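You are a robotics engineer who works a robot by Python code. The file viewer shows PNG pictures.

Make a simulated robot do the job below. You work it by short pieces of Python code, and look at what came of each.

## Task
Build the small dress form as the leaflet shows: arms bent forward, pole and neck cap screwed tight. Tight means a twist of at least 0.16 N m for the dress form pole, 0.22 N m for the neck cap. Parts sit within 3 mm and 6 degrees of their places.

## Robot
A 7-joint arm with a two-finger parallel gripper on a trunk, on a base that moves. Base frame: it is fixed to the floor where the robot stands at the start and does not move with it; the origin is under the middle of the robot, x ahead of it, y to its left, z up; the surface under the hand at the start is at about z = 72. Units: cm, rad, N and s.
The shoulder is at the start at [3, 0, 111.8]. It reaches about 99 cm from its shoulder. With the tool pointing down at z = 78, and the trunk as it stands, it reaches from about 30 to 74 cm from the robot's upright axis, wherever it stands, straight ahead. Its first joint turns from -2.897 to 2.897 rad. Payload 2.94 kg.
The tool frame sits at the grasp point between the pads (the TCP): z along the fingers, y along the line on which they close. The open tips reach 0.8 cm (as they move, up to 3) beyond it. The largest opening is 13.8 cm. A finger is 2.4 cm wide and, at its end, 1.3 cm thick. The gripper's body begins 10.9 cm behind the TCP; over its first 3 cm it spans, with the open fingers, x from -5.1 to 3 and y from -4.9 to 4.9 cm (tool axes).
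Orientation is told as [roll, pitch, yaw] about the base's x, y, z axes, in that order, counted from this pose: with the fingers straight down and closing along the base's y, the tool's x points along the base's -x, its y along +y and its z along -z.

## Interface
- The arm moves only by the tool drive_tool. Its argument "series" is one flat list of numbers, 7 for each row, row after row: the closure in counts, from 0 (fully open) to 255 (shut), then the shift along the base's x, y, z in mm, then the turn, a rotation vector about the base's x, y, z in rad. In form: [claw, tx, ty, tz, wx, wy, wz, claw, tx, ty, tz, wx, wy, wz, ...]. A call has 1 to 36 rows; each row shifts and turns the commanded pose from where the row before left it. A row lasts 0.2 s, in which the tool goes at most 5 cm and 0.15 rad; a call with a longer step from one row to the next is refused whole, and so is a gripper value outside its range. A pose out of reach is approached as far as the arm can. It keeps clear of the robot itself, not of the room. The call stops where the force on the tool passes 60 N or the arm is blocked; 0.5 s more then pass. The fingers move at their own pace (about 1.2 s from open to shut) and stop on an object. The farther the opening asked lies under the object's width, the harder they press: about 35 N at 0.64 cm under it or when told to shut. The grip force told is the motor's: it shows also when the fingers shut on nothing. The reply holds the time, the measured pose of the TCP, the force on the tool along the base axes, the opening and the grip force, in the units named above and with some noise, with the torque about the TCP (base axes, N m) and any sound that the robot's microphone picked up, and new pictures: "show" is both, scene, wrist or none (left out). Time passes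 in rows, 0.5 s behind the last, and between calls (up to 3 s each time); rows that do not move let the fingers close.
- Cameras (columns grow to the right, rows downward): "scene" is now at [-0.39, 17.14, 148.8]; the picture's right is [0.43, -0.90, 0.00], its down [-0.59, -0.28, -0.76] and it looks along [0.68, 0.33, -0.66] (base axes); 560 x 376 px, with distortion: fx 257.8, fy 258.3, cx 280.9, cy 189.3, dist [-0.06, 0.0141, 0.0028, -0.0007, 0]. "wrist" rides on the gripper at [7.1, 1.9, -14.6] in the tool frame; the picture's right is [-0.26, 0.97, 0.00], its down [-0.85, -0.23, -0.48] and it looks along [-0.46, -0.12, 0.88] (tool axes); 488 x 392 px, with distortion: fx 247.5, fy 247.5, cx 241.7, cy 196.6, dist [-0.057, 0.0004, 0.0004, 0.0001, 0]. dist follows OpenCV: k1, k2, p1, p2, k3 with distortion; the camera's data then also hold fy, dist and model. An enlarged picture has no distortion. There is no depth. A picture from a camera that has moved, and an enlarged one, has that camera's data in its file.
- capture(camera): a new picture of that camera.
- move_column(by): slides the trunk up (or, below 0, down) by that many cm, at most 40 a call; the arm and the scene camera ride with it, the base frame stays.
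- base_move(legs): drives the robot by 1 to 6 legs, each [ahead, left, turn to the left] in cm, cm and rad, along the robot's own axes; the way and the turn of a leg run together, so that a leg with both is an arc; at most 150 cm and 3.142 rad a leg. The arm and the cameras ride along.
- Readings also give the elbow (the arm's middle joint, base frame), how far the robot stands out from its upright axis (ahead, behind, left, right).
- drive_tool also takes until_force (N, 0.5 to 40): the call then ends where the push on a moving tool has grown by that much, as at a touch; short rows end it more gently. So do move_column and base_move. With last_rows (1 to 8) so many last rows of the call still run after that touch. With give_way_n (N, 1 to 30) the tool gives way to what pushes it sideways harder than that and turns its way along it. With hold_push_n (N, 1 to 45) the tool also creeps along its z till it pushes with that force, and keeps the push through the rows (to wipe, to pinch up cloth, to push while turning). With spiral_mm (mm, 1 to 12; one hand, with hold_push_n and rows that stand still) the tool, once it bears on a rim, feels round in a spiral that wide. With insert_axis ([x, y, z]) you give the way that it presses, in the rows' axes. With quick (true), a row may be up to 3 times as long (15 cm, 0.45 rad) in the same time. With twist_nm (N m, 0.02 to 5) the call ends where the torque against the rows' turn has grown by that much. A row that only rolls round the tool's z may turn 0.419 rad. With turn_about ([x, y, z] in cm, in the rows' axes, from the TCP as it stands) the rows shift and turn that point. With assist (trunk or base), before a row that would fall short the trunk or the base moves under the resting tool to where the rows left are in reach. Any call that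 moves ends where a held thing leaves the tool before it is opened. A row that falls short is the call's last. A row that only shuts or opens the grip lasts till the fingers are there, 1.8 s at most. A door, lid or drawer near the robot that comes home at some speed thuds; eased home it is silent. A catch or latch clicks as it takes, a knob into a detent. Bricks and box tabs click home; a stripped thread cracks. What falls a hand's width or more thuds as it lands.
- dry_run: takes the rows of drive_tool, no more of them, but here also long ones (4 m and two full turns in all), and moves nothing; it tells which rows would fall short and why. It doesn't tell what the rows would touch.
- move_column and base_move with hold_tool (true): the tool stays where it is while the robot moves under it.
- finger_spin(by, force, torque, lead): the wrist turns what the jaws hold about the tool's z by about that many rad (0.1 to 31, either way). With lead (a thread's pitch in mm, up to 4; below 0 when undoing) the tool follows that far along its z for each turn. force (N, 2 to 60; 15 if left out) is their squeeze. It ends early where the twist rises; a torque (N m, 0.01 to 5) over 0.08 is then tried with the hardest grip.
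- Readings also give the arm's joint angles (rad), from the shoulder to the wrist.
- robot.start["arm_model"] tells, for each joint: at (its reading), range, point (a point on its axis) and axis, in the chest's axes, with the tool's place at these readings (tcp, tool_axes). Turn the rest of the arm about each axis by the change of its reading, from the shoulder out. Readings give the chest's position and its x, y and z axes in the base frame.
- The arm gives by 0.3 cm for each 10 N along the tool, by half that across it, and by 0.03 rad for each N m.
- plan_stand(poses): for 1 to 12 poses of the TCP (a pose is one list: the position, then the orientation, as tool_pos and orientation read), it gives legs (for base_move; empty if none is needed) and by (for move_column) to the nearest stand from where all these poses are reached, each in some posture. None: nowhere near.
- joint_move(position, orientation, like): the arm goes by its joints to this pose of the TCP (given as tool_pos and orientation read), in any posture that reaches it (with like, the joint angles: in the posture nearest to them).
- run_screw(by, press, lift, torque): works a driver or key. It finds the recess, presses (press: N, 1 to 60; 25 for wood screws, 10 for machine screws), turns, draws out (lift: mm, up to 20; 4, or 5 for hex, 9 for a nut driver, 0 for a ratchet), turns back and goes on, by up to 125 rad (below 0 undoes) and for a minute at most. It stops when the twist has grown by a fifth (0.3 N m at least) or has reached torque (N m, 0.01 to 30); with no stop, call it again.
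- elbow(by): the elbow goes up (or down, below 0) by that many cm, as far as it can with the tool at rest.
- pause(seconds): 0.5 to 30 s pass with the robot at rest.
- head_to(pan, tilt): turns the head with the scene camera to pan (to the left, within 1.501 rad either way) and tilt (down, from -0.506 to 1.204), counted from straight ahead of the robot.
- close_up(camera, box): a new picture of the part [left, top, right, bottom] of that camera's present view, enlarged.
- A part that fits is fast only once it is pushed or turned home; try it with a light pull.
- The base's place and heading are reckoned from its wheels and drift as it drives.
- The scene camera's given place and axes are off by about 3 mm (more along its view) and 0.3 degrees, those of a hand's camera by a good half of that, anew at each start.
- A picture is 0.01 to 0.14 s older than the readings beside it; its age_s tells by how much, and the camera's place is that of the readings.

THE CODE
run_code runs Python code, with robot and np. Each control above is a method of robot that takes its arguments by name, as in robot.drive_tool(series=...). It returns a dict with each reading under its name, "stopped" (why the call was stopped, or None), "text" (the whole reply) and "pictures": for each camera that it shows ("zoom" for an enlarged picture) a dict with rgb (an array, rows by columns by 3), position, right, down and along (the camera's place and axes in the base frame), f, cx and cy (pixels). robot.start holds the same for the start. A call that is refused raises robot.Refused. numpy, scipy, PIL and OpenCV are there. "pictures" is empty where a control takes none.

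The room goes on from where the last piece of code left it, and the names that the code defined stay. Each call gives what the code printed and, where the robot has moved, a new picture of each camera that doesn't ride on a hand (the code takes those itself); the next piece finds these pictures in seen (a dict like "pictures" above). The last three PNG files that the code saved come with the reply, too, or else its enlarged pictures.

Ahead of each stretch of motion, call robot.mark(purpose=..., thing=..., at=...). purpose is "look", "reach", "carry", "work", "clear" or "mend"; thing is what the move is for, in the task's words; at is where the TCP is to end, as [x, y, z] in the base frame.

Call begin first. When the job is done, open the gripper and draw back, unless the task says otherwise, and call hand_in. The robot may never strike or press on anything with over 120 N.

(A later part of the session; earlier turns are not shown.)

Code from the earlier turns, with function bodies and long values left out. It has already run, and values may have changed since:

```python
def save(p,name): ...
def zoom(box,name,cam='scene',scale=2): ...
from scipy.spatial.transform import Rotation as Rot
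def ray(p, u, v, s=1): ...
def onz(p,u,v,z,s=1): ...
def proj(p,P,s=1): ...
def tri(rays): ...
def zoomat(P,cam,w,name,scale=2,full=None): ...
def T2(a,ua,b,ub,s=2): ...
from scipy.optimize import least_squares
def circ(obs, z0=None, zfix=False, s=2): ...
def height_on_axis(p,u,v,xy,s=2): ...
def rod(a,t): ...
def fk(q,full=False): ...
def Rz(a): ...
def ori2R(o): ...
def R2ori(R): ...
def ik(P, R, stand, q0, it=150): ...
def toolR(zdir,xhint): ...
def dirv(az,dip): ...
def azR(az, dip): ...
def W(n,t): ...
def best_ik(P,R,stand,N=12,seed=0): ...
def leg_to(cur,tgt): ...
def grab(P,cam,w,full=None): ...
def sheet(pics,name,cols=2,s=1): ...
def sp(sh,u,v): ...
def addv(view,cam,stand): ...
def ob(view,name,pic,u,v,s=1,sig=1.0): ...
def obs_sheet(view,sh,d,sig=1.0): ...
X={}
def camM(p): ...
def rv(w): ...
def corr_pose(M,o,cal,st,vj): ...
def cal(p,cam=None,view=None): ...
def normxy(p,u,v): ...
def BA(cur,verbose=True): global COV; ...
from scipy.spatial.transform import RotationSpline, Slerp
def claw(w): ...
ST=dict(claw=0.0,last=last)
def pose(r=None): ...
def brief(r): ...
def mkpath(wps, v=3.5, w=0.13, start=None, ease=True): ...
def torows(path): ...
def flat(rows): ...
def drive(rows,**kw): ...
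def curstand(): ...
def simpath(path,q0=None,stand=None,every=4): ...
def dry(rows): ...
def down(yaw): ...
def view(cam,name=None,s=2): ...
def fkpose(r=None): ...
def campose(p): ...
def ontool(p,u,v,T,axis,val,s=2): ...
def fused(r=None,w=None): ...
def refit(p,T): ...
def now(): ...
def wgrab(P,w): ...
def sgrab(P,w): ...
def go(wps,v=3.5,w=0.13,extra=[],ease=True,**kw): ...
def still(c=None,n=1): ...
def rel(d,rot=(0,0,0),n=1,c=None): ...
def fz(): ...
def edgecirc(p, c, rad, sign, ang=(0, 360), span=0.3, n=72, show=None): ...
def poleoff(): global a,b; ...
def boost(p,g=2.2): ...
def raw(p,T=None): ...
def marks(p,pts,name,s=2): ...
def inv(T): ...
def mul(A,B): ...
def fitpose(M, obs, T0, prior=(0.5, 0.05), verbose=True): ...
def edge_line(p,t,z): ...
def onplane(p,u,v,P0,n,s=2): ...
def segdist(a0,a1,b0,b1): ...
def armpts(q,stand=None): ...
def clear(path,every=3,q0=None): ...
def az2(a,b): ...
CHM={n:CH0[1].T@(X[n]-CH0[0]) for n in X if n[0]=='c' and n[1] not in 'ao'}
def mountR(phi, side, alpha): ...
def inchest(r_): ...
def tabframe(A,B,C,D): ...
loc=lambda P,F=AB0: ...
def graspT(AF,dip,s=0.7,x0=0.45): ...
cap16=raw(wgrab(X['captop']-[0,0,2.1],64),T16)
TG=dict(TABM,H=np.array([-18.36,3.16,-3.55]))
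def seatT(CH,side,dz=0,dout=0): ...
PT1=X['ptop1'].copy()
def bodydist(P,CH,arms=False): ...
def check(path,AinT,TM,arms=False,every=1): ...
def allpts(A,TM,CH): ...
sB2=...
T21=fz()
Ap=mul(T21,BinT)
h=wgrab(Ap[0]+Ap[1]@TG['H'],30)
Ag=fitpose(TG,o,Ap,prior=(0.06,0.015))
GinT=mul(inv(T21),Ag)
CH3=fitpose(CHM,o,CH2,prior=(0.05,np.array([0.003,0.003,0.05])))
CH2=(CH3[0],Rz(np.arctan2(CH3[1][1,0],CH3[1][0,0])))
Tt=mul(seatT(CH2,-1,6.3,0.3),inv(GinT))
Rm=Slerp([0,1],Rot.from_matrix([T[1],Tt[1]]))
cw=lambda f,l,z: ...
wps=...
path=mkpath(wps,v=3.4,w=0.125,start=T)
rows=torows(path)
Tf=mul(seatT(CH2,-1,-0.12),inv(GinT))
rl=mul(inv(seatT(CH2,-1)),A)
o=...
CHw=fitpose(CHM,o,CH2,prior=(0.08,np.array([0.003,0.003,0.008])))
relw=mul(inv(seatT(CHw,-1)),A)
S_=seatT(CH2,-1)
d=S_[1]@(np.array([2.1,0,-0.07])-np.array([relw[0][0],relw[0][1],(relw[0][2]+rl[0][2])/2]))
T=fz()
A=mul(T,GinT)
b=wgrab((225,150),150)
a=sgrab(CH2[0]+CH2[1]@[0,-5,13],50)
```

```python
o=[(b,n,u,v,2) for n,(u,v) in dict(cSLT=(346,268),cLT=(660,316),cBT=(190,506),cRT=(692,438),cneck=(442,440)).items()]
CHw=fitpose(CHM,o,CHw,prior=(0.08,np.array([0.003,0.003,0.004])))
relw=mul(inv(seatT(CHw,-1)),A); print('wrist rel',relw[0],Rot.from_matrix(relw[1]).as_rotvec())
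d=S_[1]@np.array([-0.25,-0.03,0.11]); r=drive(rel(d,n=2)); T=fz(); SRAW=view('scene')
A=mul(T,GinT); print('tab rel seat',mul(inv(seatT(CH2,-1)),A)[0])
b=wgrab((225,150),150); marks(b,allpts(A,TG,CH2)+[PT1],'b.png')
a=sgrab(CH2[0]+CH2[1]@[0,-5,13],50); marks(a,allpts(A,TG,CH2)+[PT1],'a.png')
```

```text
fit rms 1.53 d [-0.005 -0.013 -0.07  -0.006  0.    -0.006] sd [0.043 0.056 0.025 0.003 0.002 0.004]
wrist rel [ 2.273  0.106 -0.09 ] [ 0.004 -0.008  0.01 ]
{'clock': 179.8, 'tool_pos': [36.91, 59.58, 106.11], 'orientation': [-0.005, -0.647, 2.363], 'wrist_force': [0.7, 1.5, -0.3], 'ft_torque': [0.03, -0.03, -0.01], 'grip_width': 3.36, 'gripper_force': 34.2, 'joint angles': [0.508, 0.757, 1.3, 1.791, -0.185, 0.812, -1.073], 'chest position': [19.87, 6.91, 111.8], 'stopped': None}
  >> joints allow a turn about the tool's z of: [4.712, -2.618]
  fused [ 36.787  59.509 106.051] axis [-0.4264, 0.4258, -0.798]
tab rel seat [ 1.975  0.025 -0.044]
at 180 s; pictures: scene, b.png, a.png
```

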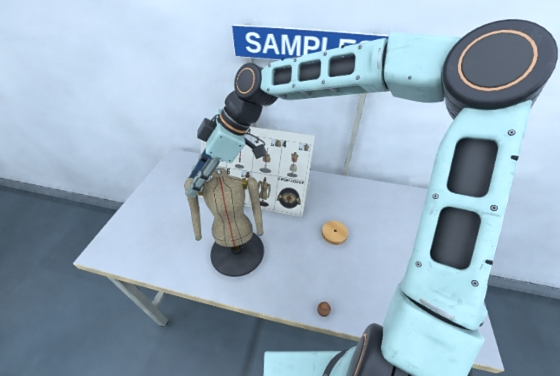

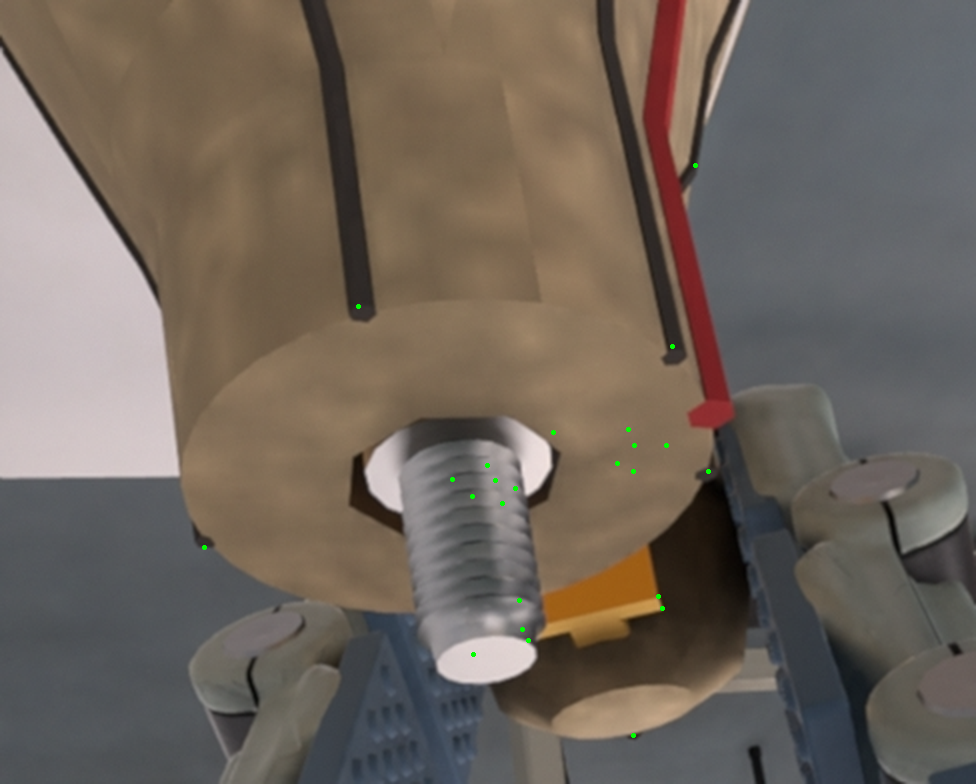

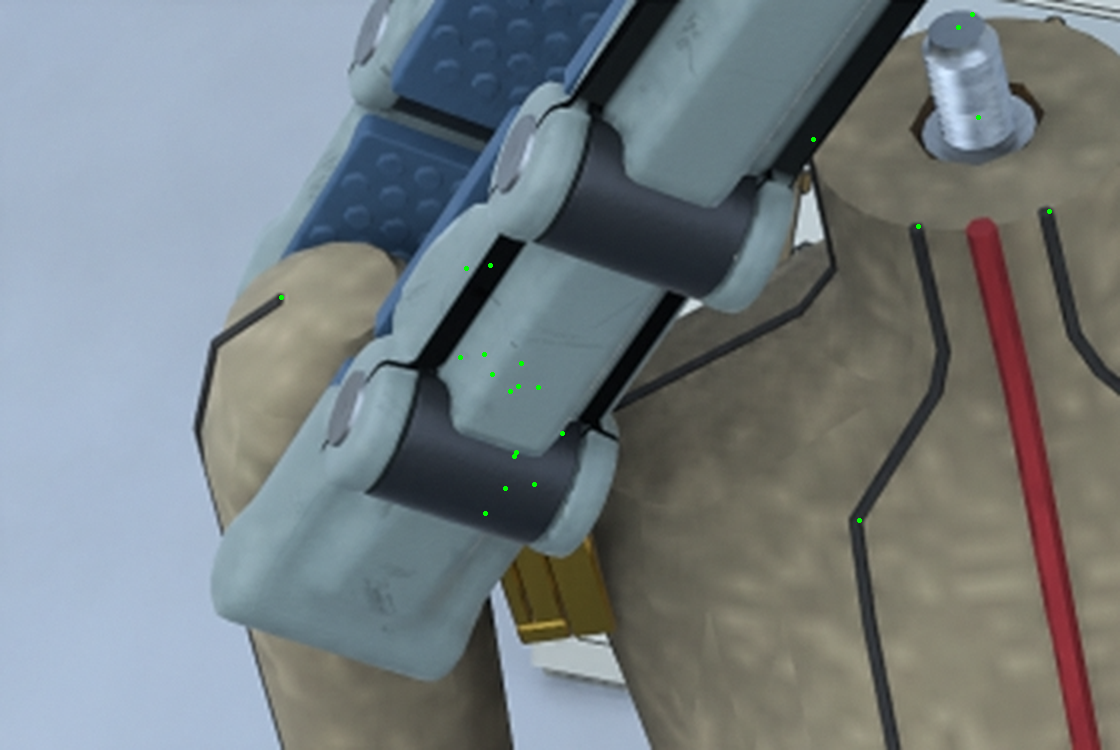

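```python
d=S_[1]@np.array([-2.7,0.0,0.0]); r=drive(rel(d,n=15),until_force=6); T=fz(); SRAW=view('scene')
A=mul(T,GinT); print('tab rel seat',mul(inv(seatT(CH2,-1)),A)[0])
view('wrist','w.png')
a=sgrab(CH2[0]+CH2[1]@[0,-5,11],70); marks(a,allpts(A,TG,CH2)+[PT1],'a.png')
```

```text
{'clock': 183.3, 'tool_pos': [36.78, 59.56, 103.86], 'orientation': [-0.003, -0.647, 2.363], 'wrist_force': [0.6, 0.6, 0.8], 'ft_torque': [-0.02, 0.0, -0.01], 'grip_width': 3.36, 'gripper_force': 34.8, 'joint angles': [0.492, 0.782, 1.269, 1.815, -0.204, 0.77, -1.082], 'chest position': [19.86, 6.9, 111.79], 'stopped': "stopped in row 15: the force on the tool changed by as much as was asked; the commanded pose now lies on the row's line, as far along as the tool got"}
  >> joints allow a turn about the tool's z of: [4.887, -2.618] | stopped in row 15: the force on the tool changed by as much as was asked; the commanded pose now lies on the row's line, as far along as the tool got
  fused [ 36.711  59.472 103.92 ] axis [-0.427, 0.425, -0.7982]
tab rel seat [-0.155  0.105 -0.071]
at 183 s; pictures: scene, w.png, a.png
```

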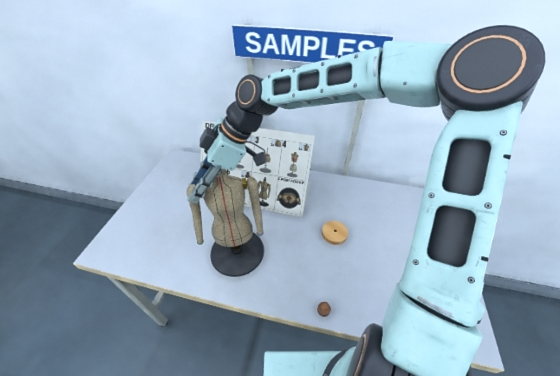

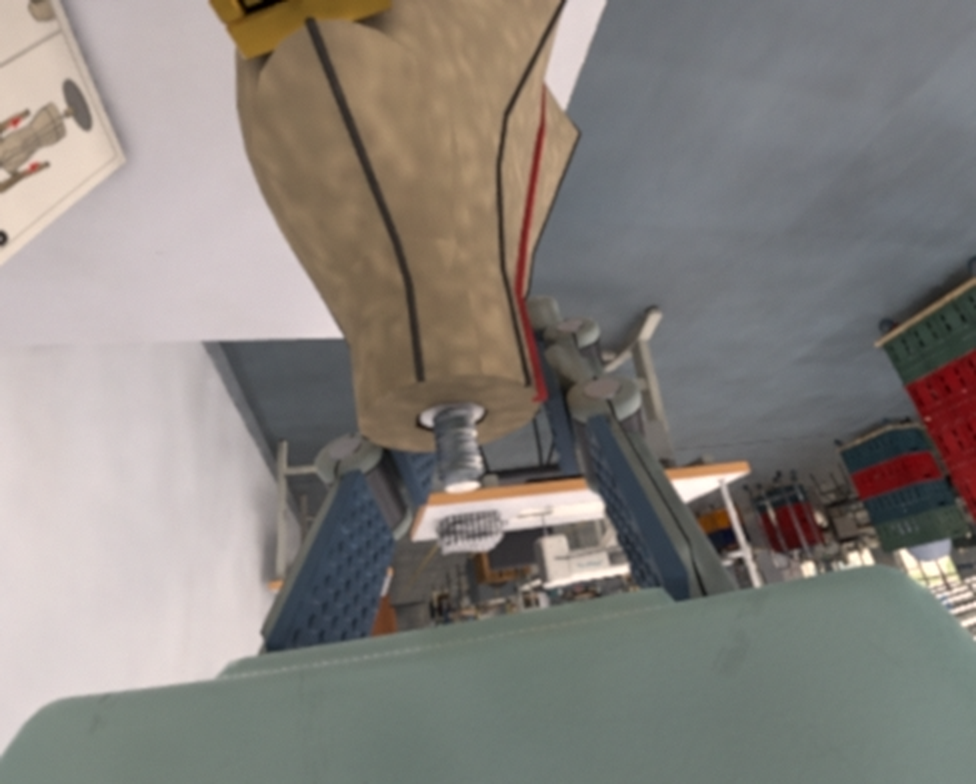

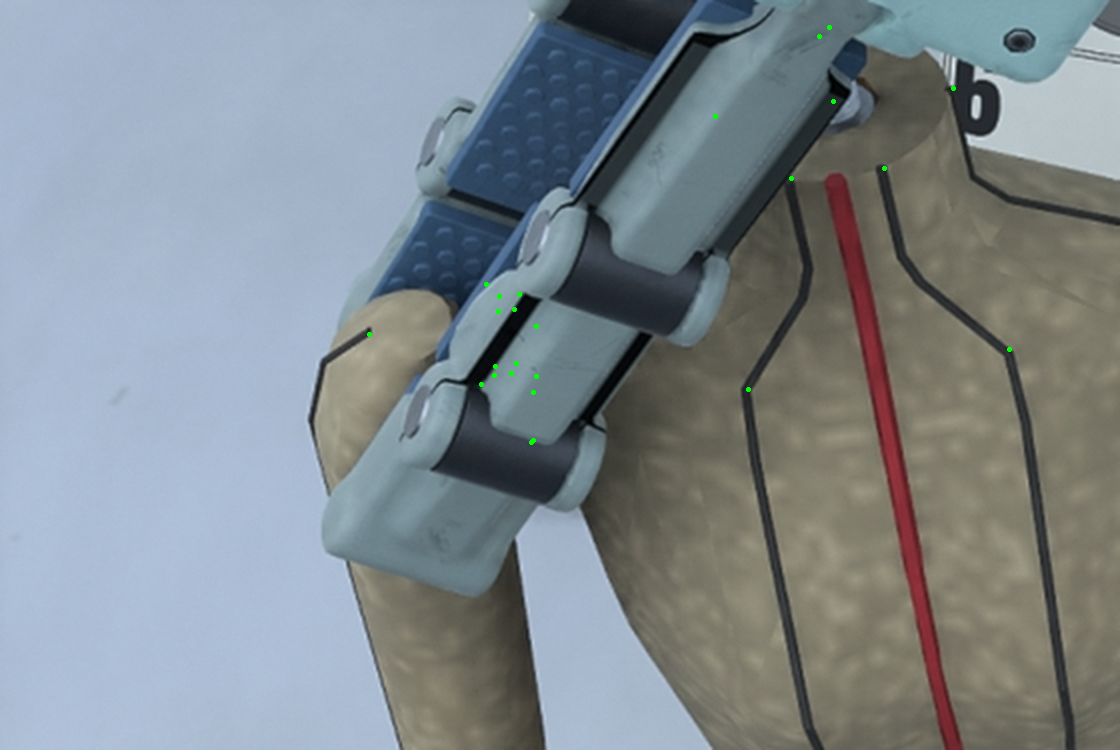

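```python
BA(3,False); print(X['ptop1'],X['captop']); PT1=X['ptop1'].copy()
cc=cal(cap16,view='W16'); cxy=X['captop'][:2]
def ringfit(p,pts,z0,r0):
    r=least_squares(lambda q:[np.linalg.norm(onz(p,u,v,q[0],2)[:2]-cxy)-q[1] for u,v in pts],[z0,r0]); return r.x,np.abs(r.fun).max()
print('cyl top',ringfit(cc,[(211,530),(240,585),(330,630),(420,640),(520,630),(620,590),(675,530),(687,488),(660,425),(250,443)],73.4,1.85))
print('cyl bot',ringfit(cc,[(181,685),(200,728),(250,768),(560,760),(600,725),(622,690)],72,1.85))
print('knob',ringfit(cc,[(371,235),(400,277),(500,302),(600,285),(660,248),(676,208)],75.6,1.15))
T=now()
for yaw in (0.66,1.6,2.3,3.0):
    Pk=np.array([*cxy,75.1]); Rk=down(yaw)
    dry([[0,0,0,80,0,0,0],[0,*((Pk+[0,0,25]-T[0]-[0,0,8])*10),*Rot.from_matrix(Rk@T[1].T).as_rotvec()],[0,0,0,-250,0,0,0]])
print(robot.plan_stand(poses=[[*map(float,Pk),0,0,2.3],[41,55.25,114,0,0,3.5]])['text'])
```

```text
[ 40.979  55.238 109.132] [40.347 22.42  76.29 ]
cyl top (array([73.444,  1.876]), np.float64(0.03693450588088654))
cyl bot (array([71.996,  1.841]), np.float64(0.05587129277790348))
knob (array([75.678,  1.103]), np.float64(0.011059268349024709))
DRY would fall short: row 3 (row 3: joint 4 at its end (1 is at the shoulder); short by 23.6 cm and 0.0 rad; the last pose is in reach with the trunk moved by 5.0 cm; with assist the robot looks for a place from which the rows are in reach)
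DRY would fall short: row 3 (row 3: joint 4 at its end (1 is at the shoulder); short by 23.7 cm and 0.0 rad; the last pose is in reach with the trunk moved by 5.0 cm; with assist the robot looks for a place from which the rows are in reach)
DRY would fall short: row 3 (row 3: joint 4 at its end (1 is at the shoulder); short by 23.7 cm and 0.0 rad; the last pose is in reach with the trunk moved by 5.0 cm; with assist the robot looks for a place from which the rows are in reach)
DRY would fall short: row 3 (row 3: joint 4 at its end (1 is at the shoulder); short by 23.8 cm and 0.0 rad; the last pose is in reach with the trunk moved by 5.0 cm; with assist the robot looks for a place from which the rows are in reach)
legs: []
by: 10.0
at 183 s; pictures: scene
```

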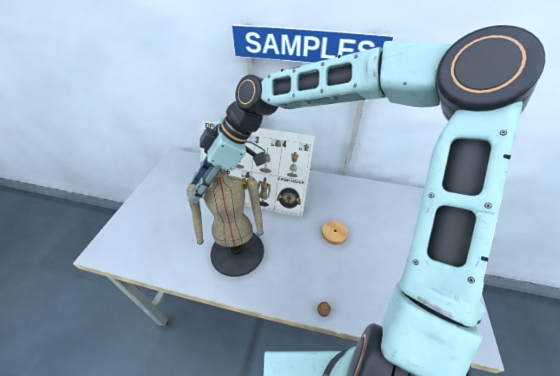

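```python
T=now(); Rk=down(2.6); Rm=Slerp([0,1],Rot.from_matrix([T[1],Rk]))
cs=curstand(); leg=[-7,4,0]; sh_=Rz(cs[2])@np.array([leg[0],leg[1],0]); Pw=np.array([*cxy,99])-sh_
wps=[(T[0]+[0,0,7],T[1],claw(5.2)),(T[0]+[-0.5,-5,10.5],Rm(0.15).as_matrix(),claw(5.2)),([42,40,112],Rm(0.65).as_matrix(),claw(5.6)),(Pw,Rk,claw(5.8))]
path=mkpath(wps,v=4.0,start=T); check(path,None,None,True,1); rows=torows(path)
for k in range(5): rows[k][0]=claw(5.2)
dr=dry(rows)
if 'every row' in dr['text']:
    robot.mark(purpose='clear',thing='right arm of the dress form',at=[float(x) for x in Pw])
    r=drive(still(claw(5.2))+rows); fz(); SRAW=view('scene')
    robot.mark(purpose='reach',thing='neck cap',at=[*map(float,cxy),75.1])
    r=brief(robot.base_move(legs=[leg])); T23=fz(); SRAW=view('scene'); addv('W23','wrist',4); addv('S23','scene',4); view('wrist','w.png')
    shS23=sheet([raw(sgrab(X[k],32)) for k in ('ptop1','leafR','captop')]+[raw(sgrab(CH2[0]+[0,0,10],110))],'a.png')
    shW23=sheet([raw(wgrab(X[k],40),T23) for k in ('captop','leafR')],'b.png')
```

```text
0 [ 36.7  59.5 103.9] [ 0.49  0.78  1.27  1.81 -0.2   0.77 -1.08] [7.2, 1.9, 0.0] [ 35.6  60.6 101.8] 
1 [ 36.7  59.5 105.5] [ 0.5   0.76  1.29  1.8  -0.19  0.8  -1.08] [8.7, 3.4, 0.0] [ 35.6  60.6 103.3] 
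2 [ 36.7  59.5 108.6] [ 0.52  0.73  1.33  1.76 -0.16  0.87 -1.06] [10.6, 6.5, 1.8] [ 35.6  60.6 106.4] 
3 [ 36.6  58.8 112.3] [ 0.55  0.67  1.38  1.7  -0.14  0.96 -1.05] [13.9, 10.4, 5.1] [ 35.5  59.9 110.1] 
4 [ 36.3  55.5 114.2] [ 0.66  0.59  1.46  1.74 -0.11  1.03 -1.06] [17.5, 13.3, 4.7] [ 35.2  56.5 112. ] 
5 [ 36.6  51.7 114.3] [ 0.78  0.53  1.54  1.8  -0.11  1.09 -1.1 ] [20.3, 15.1, 4.7] [ 35.7  52.5 111.9] 
6 [ 38.   48.1 113.8] [ 0.91  0.49  1.61  1.85 -0.13  1.14 -1.15] [21.9, 16.8, 5.7] [ 37.2  48.8 111.3] 
7 [ 39.8  44.7 113.2] [ 1.03  0.47  1.68  1.89 -0.17  1.18 -1.2 ] [23.3, 18.5, 7.1] [ 39.1  45.3 110.6] 
8 [ 41.5  41.3 112.3] [ 1.15  0.45  1.74  1.93 -0.21  1.21 -1.25] [24.8, 19.1, 7.2] [ 40.9  41.7 109.7] 
9 [ 42.8  37.8 111.2] [ 1.28  0.46  1.82  2.   -0.27  1.22 -1.29] [26.1, 19.9, 8.3] [ 42.4  38.2 108.6] 
10 [ 44.1  34.5 109.6] [ 1.39  0.49  1.87  2.07 -0.33  1.21 -1.32] [27.2, 20.6, 10.6] [ 43.8  34.8 106.9] 
11 [ 45.3  31.5 107.5] [ 1.47  0.51  1.89  2.14 -0.4   1.18 -1.35] [28.1, 21.4, 13.4] [ 45.   31.7 104.8] 
12 [ 46.3  28.6 105.1] [ 1.53  0.53  1.89  2.22 -0.47  1.14 -1.38] [29.0, 22.3, 16.4] [ 46.2  28.8 102.4] 
13 [ 47.3  26.  102.4] [ 1.58  0.54  1.85  2.29 -0.54  1.08 -1.4 ] [29.9, 23.4, 19.2] [47.2 26.1 99.7] 
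14 [ 48.   24.  100.2] [ 1.59  0.54  1.8   2.34 -0.61  1.02 -1.41] [30.6, 24.4, 21.3] [48.  24.  97.5] 
15 [48.4 23.  99. ] [ 1.6   0.54  1.76  2.37 -0.64  0.99 -1.42] [31.0, 25.0, 22.4] [48.4 23.  96.3] 
DRY every row is in reach
{'clock': 187.2, 'tool_pos': [48.45, 23.17, 98.9], 'orientation': [-0.001, -0.004, 2.596], 'wrist_force': [0.0, 0.1, 1.0], 'ft_torque': [0.03, 0.01, 0.02], 'grip_width': 5.8, 'gripper_force': 0.1, 'joint angles': [1.59, 0.559, 1.763, 2.368, -0.66, 1.002, -1.4], 'chest position': [19.85, 6.91, 111.8], 'stopped': None}
  >> joints allow a turn about the tool's z of: [5.061, -2.269]
  fused [48.425 23.135 98.984] axis [-0.0023, 0.0035, -1.0]
{'clock': 188.4, 'tool_pos': [40.57, 22.46, 98.98], 'orientation': [-0.001, -0.002, 2.594], 'wrist_force': [0.0, 0.8, -0.4], 'ft_torque': [-0.01, -0.01, 0.0], 'grip_width': 5.8, 'gripper_force': 0.1, 'joint angles': [1.588, 0.557, 1.763, 2.368, -0.66, 1.002, -1.398], 'chest position': [11.99, 6.24, 111.87], 'stopped': None}
  fused [40.523 22.455 99.032] axis [-0.0016, 0.002, -1.0]
at 188 s; pictures: scene, w.png, a.png, b.png
```

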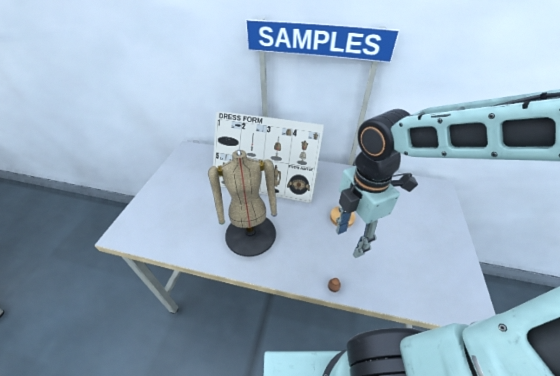

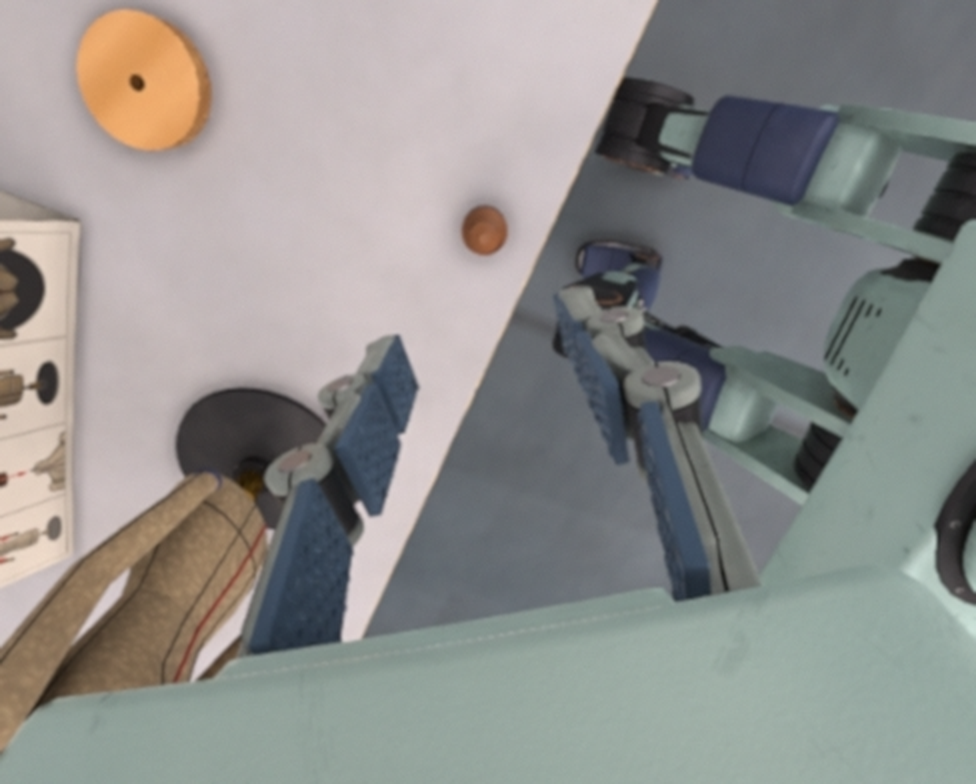

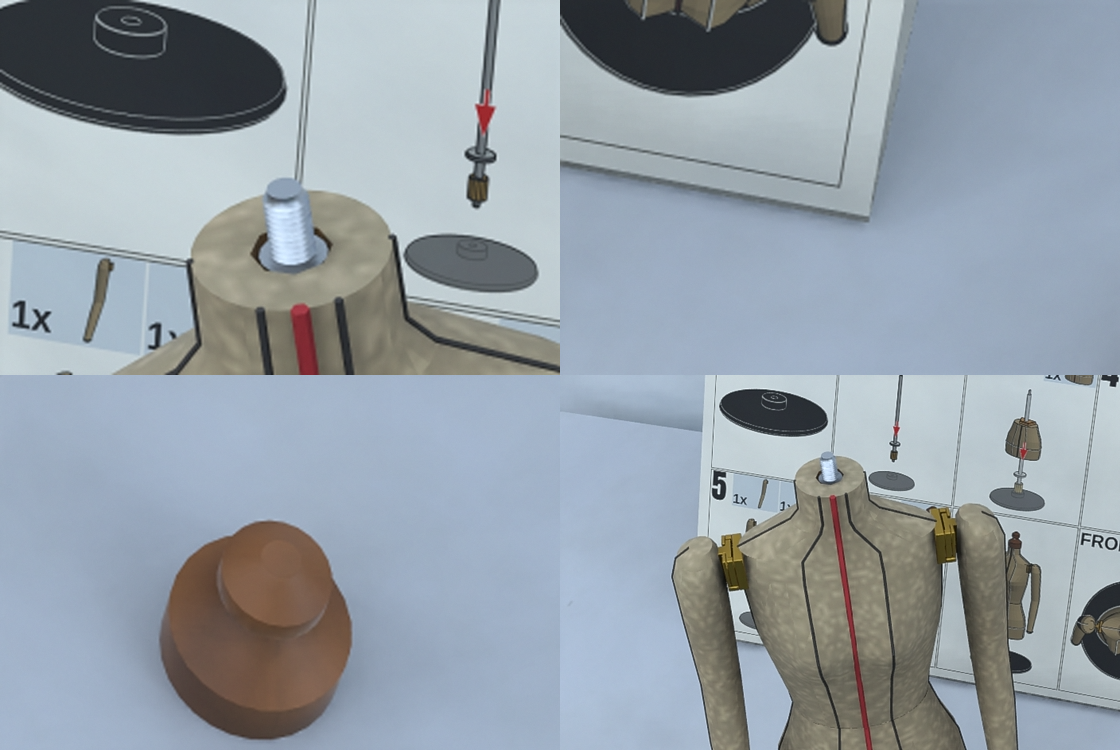

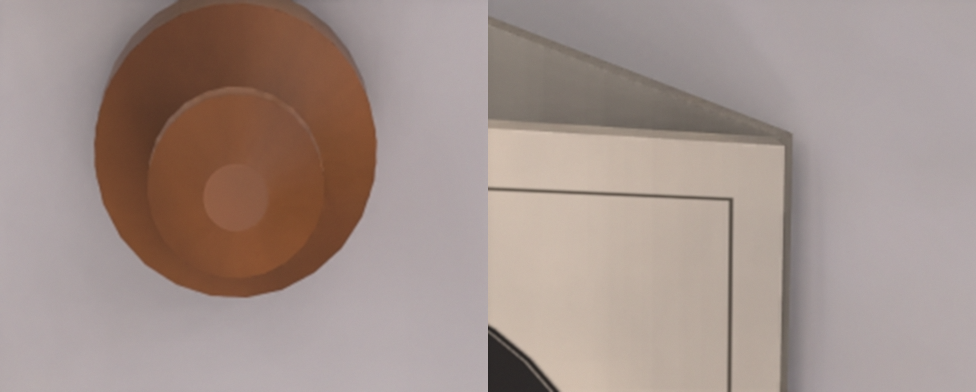

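```python
obs_sheet('S23',shS23,dict(ptop1=(284,188.5),leafR=(839,186),captop=(279,560)))
obs_sheet('W23',shW23,dict(captop=(236.5,197.5),leafR=(732,199)))
BA(4); print(X['ptop1'],X['captop']); PT1=X['ptop1'].copy(); cxy=X['captop'][:2]
Pk=np.array([*cxy,75.05]); T=now()
wps=[(Pk+[0,0,6],Rk,claw(5.6)),(Pk+[0,0,0.7],Rk,claw(5.2))]
rows=torows(mkpath(wps,v=3.2,start=T)); dr=dry(rows+[[claw(5.2),0,0,-8,0,0,0]])
if 'every row' in dr['text']:
    r=drive(rows); T24=fz(); print(r['elbow']); SRAW=view('scene')
    b=wgrab(X['captop']-[0,0,1.5],130); marks(b,[X['captop']],'b.png'); print(T24[1].T@(X['captop']-T24[0]))
    ck=edgecirc(b,[*cxy,73.44],1.87,1,span=0.4); print(ck,T24[1].T@(np.array([*ck[0][:2],73.44])-T24[0]))
    a=sgrab(X['captop']-[0,0,1.5],50); marks(a,[X['captop']],'a.png')
```

```text
rms 0.5357457797438434 out [('S3', 'cRbust', array([-2.6, -1.1])), ('W15', 'gA', array([ 2.5, -0.7]))]
scene [-0.074  0.319 -0.776] [-0.987 -2.587 -2.453] sd [0.054 0.078 0.044] [0.911 0.669 0.55 ]
wrist [-0.052  0.139  0.157] [ 1.227  2.646 -0.382] sd [0.023 0.024 0.034] [0.543 0.458 0.548]
{0: array([-0.1  ,  0.177,  0.002]), 1: array([-0.137,  0.264,  0.   ]), 2: array([-0.107,  0.179,  0.001]), 3: array([ 0.065,  0.054, -0.   ])}
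[ 41.055  55.287 109.121] [40.406 22.471 76.285]
DRY every row is in reach
{'clock': 190.8, 'tool_pos': [40.44, 22.4, 75.74], 'orientation': [0.002, -0.003, 2.602], 'wrist_force': [0.1, 0.1, -0.5], 'ft_torque': [0.0, 0.01, -0.02], 'grip_width': 5.26, 'gripper_force': 0.1, 'joint angles': [0.773, 0.862, 0.714, 2.431, -1.587, 0.52, -0.675], 'chest position': [11.98, 6.24, 111.86], 'stopped': None}
  >> joints allow a turn about the tool's z of: [3.665, -2.269]
  fused [40.398 22.386 75.696] axis [-0.0034, -0.0003, -1.0]
[43.55, 5.09, 133.33]
[-0.039 -0.076 -0.59 ]
(array([40.427, 22.48 ,  1.855]), 55, 0.013663907862561109) [-0.018 -0.1    2.255]
at 191 s; pictures: scene, b.png, a.png
```

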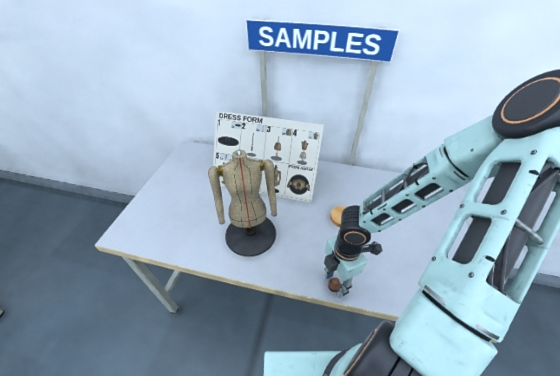

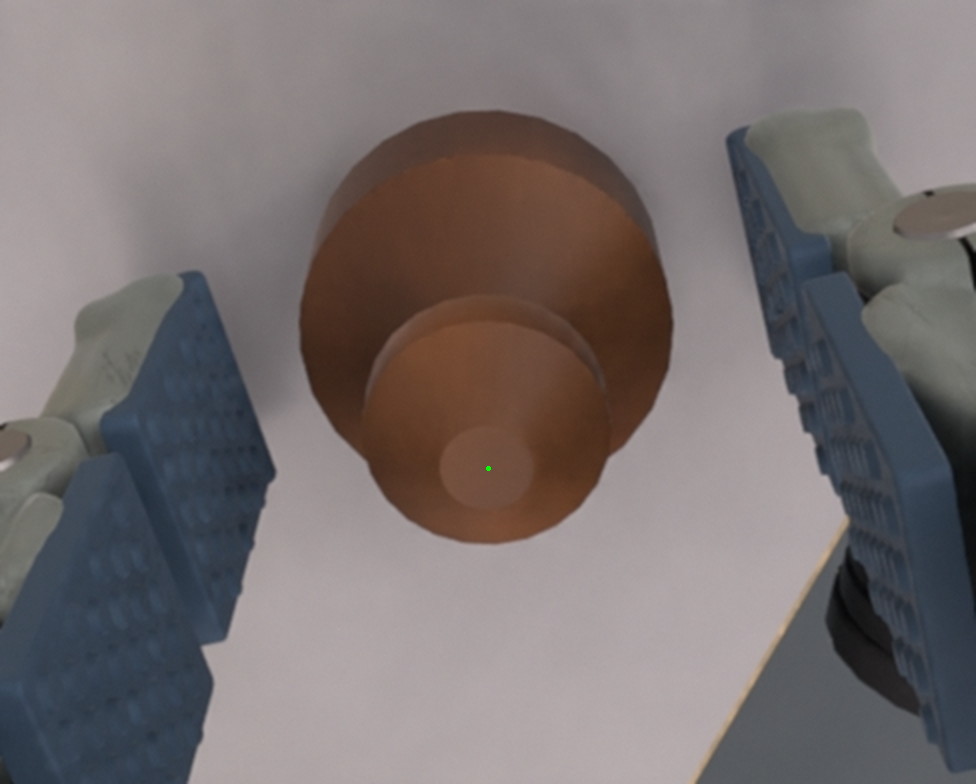

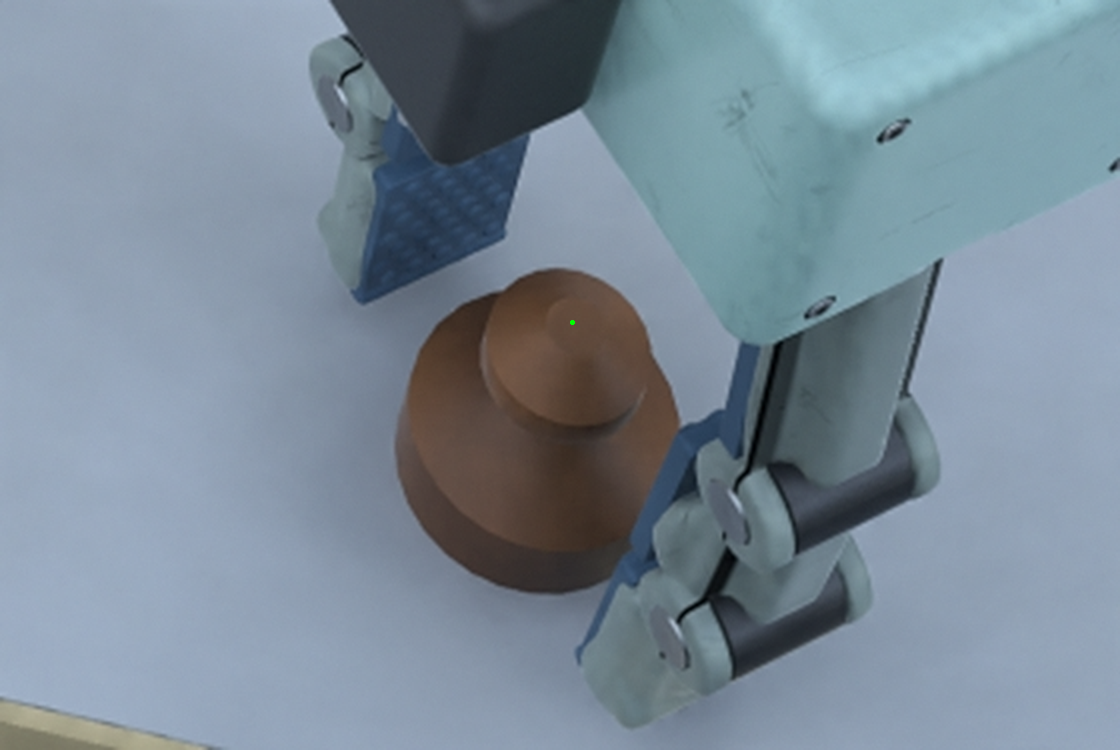

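```python
r=drive([[claw(4.7),0.1,0.4,-3.5,0,0,0],[claw(4.3),0.1,0.4,-3.2,0,0,0],[claw(3.9),0,0,0,0,0,0],[claw(2.4),0,0,0,0,0,0]]); T25=fz()
b=wgrab(X['captop']-[0,0,1.5],110); marks(b,[X['captop']],'c.png')
ck=edgecirc(b,[*cxy,75.678],1.1,1,ang=(60,200),span=0.25); print(ck)
capT=T25[1].T@(np.array([*ck[0][:2],72.0])-T25[0]); print('cap bottom in tool',capT)
if 3.3<r['grip_width']<4.0:
    Rg=down(3.6); Pg=PT1+[0,0,0.9]-Rg@capT
    wps=[(T25[0]+[0.3,0.6,6],T25[1],None),([42.5,33,103],down(3.0),None),([41.7,45,115],down(3.4),None),(Pg+[0,-1.2,1.5],down(3.58),None),(Pg,Rg,None)]
    path=mkpath(wps,v=3.5,start=T25); check(path,None,None,True,2); rows=torows(path); dr=dry(rows)
    if 'every row' in dr['text']:
        robot.mark(purpose='carry',thing='neck cap',at=[float(x) for x in Pg-[0,0,1.4]])
        r=drive(rows); T=fz(); SRAW=view('scene'); cb_=T[0]+T[1]@capT; print('cap bottom',cb_,cb_-PT1)
        ring=lambda c,r_,n=16:[np.array(c)+r_*np.array([np.cos(t),np.sin(t),0]) for t in np.linspace(0,2*np.pi,n,endpoint=False)]
        a=sgrab(PT1+[0,0,1.2],50); marks(a,ring(cb_,1.85)+[PT1,cb_+[0,0,4.285]],'a.png')
        b=wgrab(PT1-[0,0,2],230); marks(b,[cb_+[0,0,4.285]],'b.png')
```

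```text
{'clock': 192.5, 'tool_pos': [40.44, 22.49, 74.9], 'orientation': [0.002, -0.003, 2.6], 'wrist_force': [0.0, -0.1, 0.2], 'ft_torque': [0.0, -0.02, -0.01], 'grip_width': 3.63, 'gripper_force': 34.8, 'joint angles': [0.761, 0.883, 0.7, 2.424, -1.62, 0.522, -0.648], 'chest position': [11.97, 6.24, 111.86], 'stopped': None}
  >> mean force: [-0.01, -0.15, 0.15] | joints allow a turn about the tool's z of: [3.665, -3.665]
  fused [40.368 22.438 74.98 ] axis [-0.004, -0.0011, -1.0]
(array([40.41 , 22.483,  1.09 ]), 72, 0.0021823298000600566)
cap bottom in tool [ 0.021 -0.069  2.98 ]
0 [40.4 22.4 75. ] [ 0.76  0.89  0.7   2.42 -1.62  0.52 -0.64] [28.4, 24.2, 23.1] [40.4 22.4 72.3] 
2 [40.6 22.8 79. ] [ 0.82  0.77  0.8   2.45 -1.38  0.53 -0.83] [28.1, 23.9, 22.7] [40.5 22.8 76.3] 
4 [41.  24.1 85.7] [ 0.98  0.64  1.06  2.43 -1.03  0.64 -1.18] [26.4, 22.3, 21.3] [41.  24.1 83. ] 
6 [41.7 26.6 91.9] [ 1.11  0.58  1.31  2.34 -0.81  0.81 -1.42] [23.6, 19.5, 18.7] [41.7 26.6 89.2] 
8 [42.3 29.8 97.9] [ 1.15  0.56  1.48  2.22 -0.69  0.99 -1.57] [21.7, 16.6, 15.5] [42.3 29.8 95.2] 
10 [ 42.5  33.4 103.6] [ 1.1   0.56  1.57  2.06 -0.62  1.16 -1.68] [21.4, 15.7, 11.9] [ 42.5  33.4 100.9] 
12 [ 42.3  37.2 109.3] [ 0.99  0.57  1.6   1.88 -0.59  1.33 -1.79] [23.2, 17.5, 8.4] [ 42.3  37.2 106.6] 
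14 [ 41.9  42.  114. ] [ 0.78  0.59  1.55  1.67 -0.6   1.48 -1.89] [25.2, 19.4, 7.9] [ 41.9  42.  111.3] 
16 [ 41.4  48.5 114.9] [ 0.49  0.68  1.43  1.46 -0.67  1.57 -1.97] [23.0, 17.4, 5.5] [ 41.4  48.5 112.2] 
18 [ 41.1  54.5 114.2] [ 0.25  0.78  1.34  1.27 -0.76  1.63 -2.04] [21.5, 16.0, 2.3] [ 41.1  54.5 111.5] 
DRY every row is in reach
{'clock': 196.8, 'tool_pos': [41.16, 55.21, 113.26], 'orientation': [0.001, 0.002, -2.686], 'wrist_force': [0.2, -0.1, -0.5], 'ft_torque': [0.0, -0.01, 0.02], 'grip_width': 3.63, 'gripper_force': 34.9, 'joint angles': [0.234, 0.813, 1.347, 1.264, -0.792, 1.625, -2.042], 'chest position': [11.97, 6.23, 111.88], 'stopped': None}
  >> joints allow a turn about the tool's z of: [5.585, -1.047]
  fused [ 41.186  55.213 113.192] axis [0.002, 0.0, -1.0]
cap bottom [ 41.182  55.284 110.212] [ 0.127 -0.003  1.091]
at 197 s; pictures: scene, c.png, a.png, b.png
```

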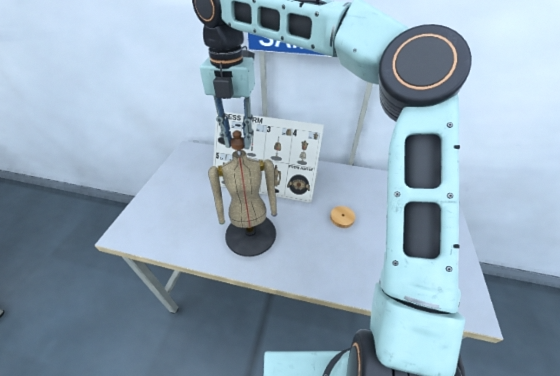

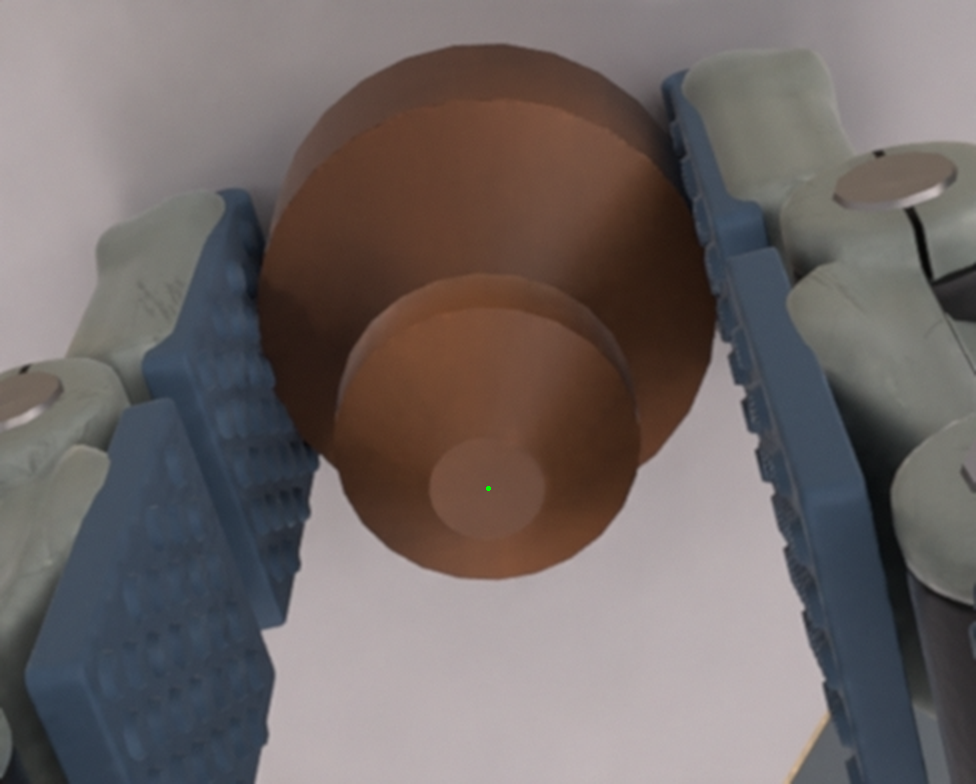

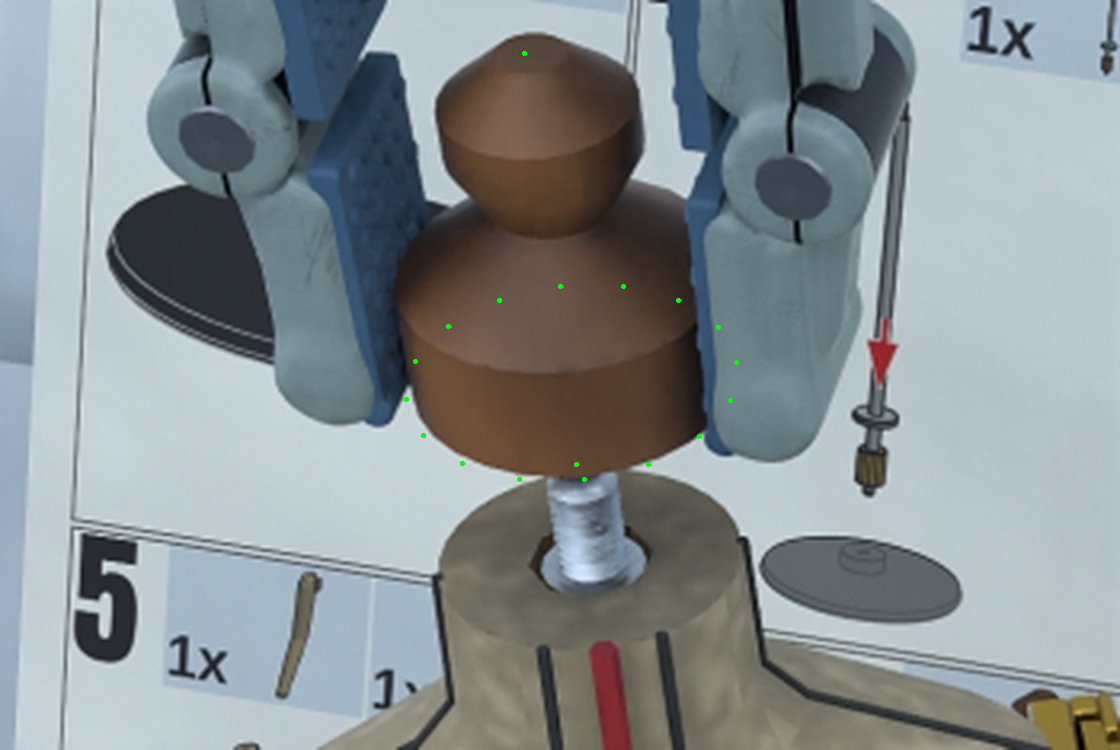

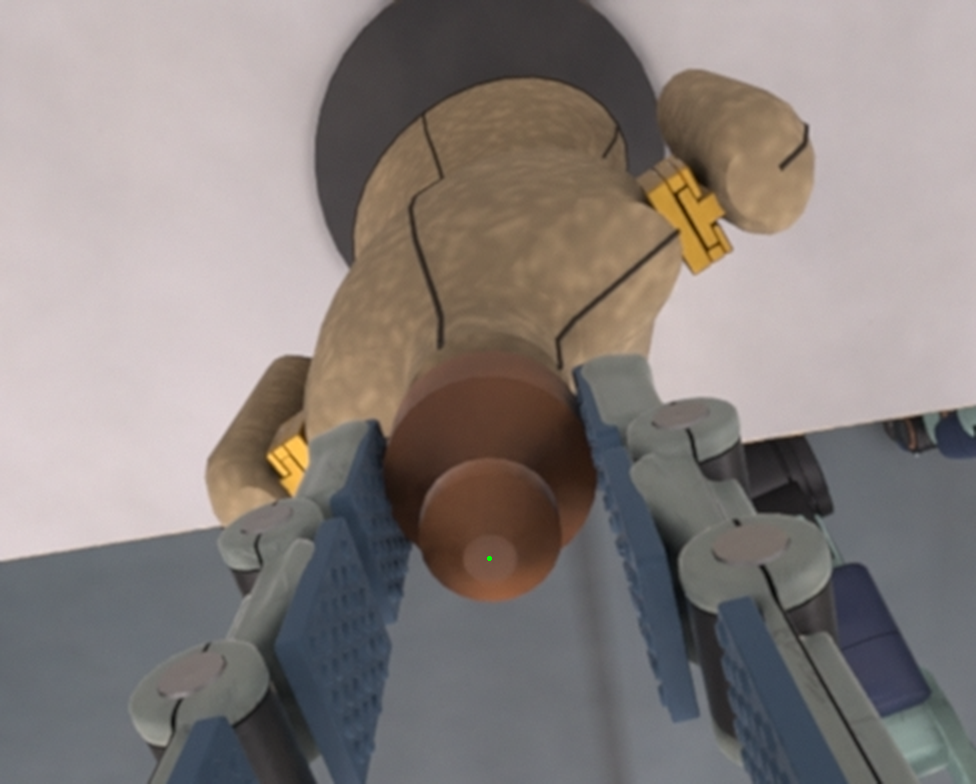

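```python
ph=np.radians(-135.2); Rch=Rz(ph)
c1=onz(b,440,346,107.82,2)-Rch@[-1.70,0,0]; c2=onz(b,560,367,107.82,2)-Rch@[0,-1.745,0]; print(c1,c2,cb_-c1,cb_-c2)
r=drive(rel([-0.17,0.03,-0.8],n=3)); T=fz(); SRAW=view('scene'); cb_=T[0]+T[1]@capT; print('cap bottom',cb_,cb_-PT1)
a=sgrab(PT1+[0,0,1.2],50); marks(a,ring(cb_,1.85)+[PT1-[0,0,1.45],cb_+[0,0,4.285]],'a.png')
b=wgrab(PT1-[0,0,2],160); marks(b,[cb_+[0,0,4.285]]+[np.array([*cb_[:2],0])+Rch@p for p in ([-1.81,0,105.88],[0,-1.84,105.9],[0,-5.19,104.0])],'b.png')
```

```text
[ 40.992  55.294 107.82 ] [ 43.462  52.804 107.82 ] [ 0.189 -0.011  2.392] [-2.281  2.48   2.392]
{'clock': 197.6, 'tool_pos': [40.98, 55.46, 112.24], 'orientation': [0.001, 0.002, -2.688], 'wrist_force': [0.3, 0.1, -0.9], 'ft_torque': [0.01, 0.02, -0.03], 'grip_width': 3.63, 'gripper_force': 34.8, 'joint angles': [0.234, 0.817, 1.342, 1.285, -0.794, 1.604, -2.03], 'chest position': [11.97, 6.25, 111.88], 'stopped': None}
  >> joints allow a turn about the tool's z of: [5.411, -1.047]
  fused [ 40.95   55.382 112.324] axis [0.0033, 0.0001, -1.0]
cap bottom [ 40.949  55.453 109.345] [-0.106  0.166  0.224]
at 198 s; pictures: scene, a.png, b.png
```

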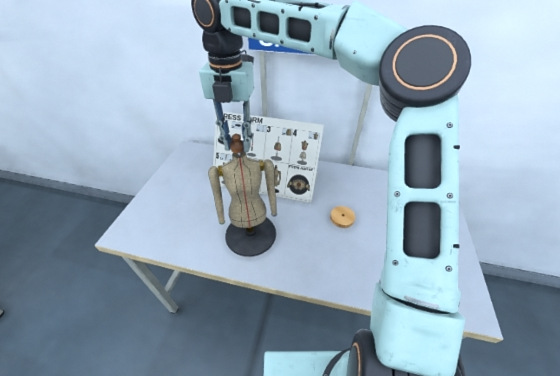

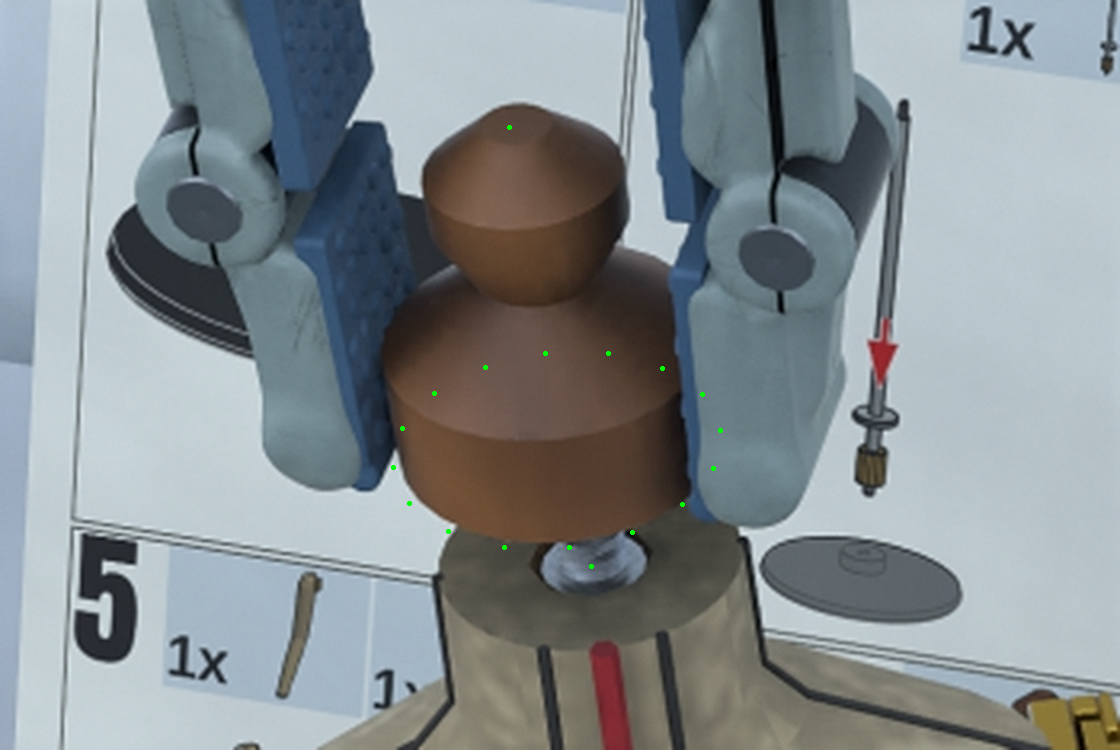

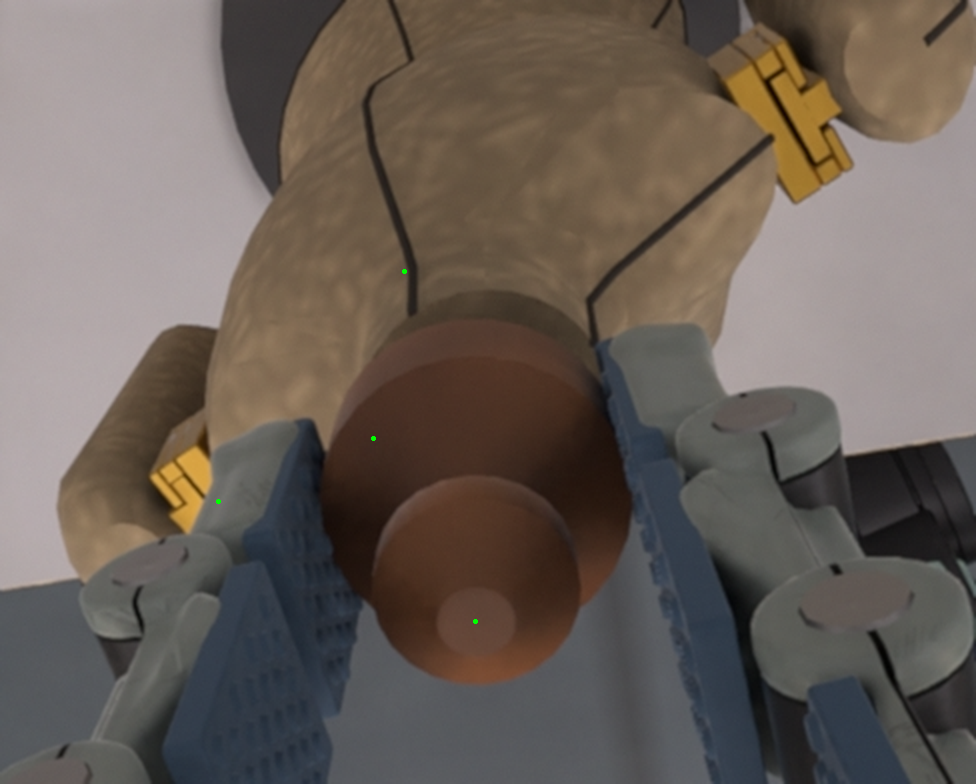

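```python
c1=onz(b,412,314,107.82,2)-Rch@[-1.70,0,0]; c2=onz(b,595,343,107.82,2)-Rch@[0,1.75,0]; c3=onz(b,772,137,104.0,2)-Rch@[0,5.19,0]; print(cb_-c1,cb_-c2,cb_-c3)
r=drive(rel([0.06,-0.09,-0.1],n=1)+rel([0,0,-1.5],n=10),until_force=5); T=fz(); SRAW=view('scene'); cb_=T[0]+T[1]@capT; print('cap bottom',cb_,cb_-PT1)
a=sgrab(PT1+[0,0,0.8],50); marks(a,ring(cb_,1.85)+[np.array([*PT1[:2],cb_[2]+4.285])],'a.png')
b=wgrab(PT1-[0,0,2],160); marks(b,[cb_+[0,0,4.285]],'b.png')
```

```text
[-0.067  0.104  1.525] [-0.114  0.112  1.525] [-0.147  0.085  5.345]
{'clock': 200.2, 'tool_pos': [40.98, 55.16, 111.14], 'orientation': [0.001, 0.002, -2.686], 'wrist_force': [-0.1, 0.9, 0.7], 'ft_torque': [0.04, 0.01, 0.0], 'grip_width': 3.59, 'gripper_force': 35.3, 'joint angles': [0.248, 0.82, 1.337, 1.318, -0.794, 1.576, -2.025], 'chest position': [11.97, 6.25, 111.87], 'stopped': "stopped in row 11: the force on the tool changed by as much as was asked; the commanded pose now lies on the row's line, as far along as the tool got"}
  >> joints allow a turn about the tool's z of: [5.585, -1.047] | stopped in row 11: the force on the tool changed by as much as was asked; the commanded pose now lies on the row's line, as far along as the tool got
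  fused [ 40.981  55.146 111.229] axis [0.0025, 0.0003, -1.0]
cap bottom [ 40.977  55.218 108.249] [-0.077 -0.07  -0.872]
at 200 s; pictures: scene, a.png, b.png
```

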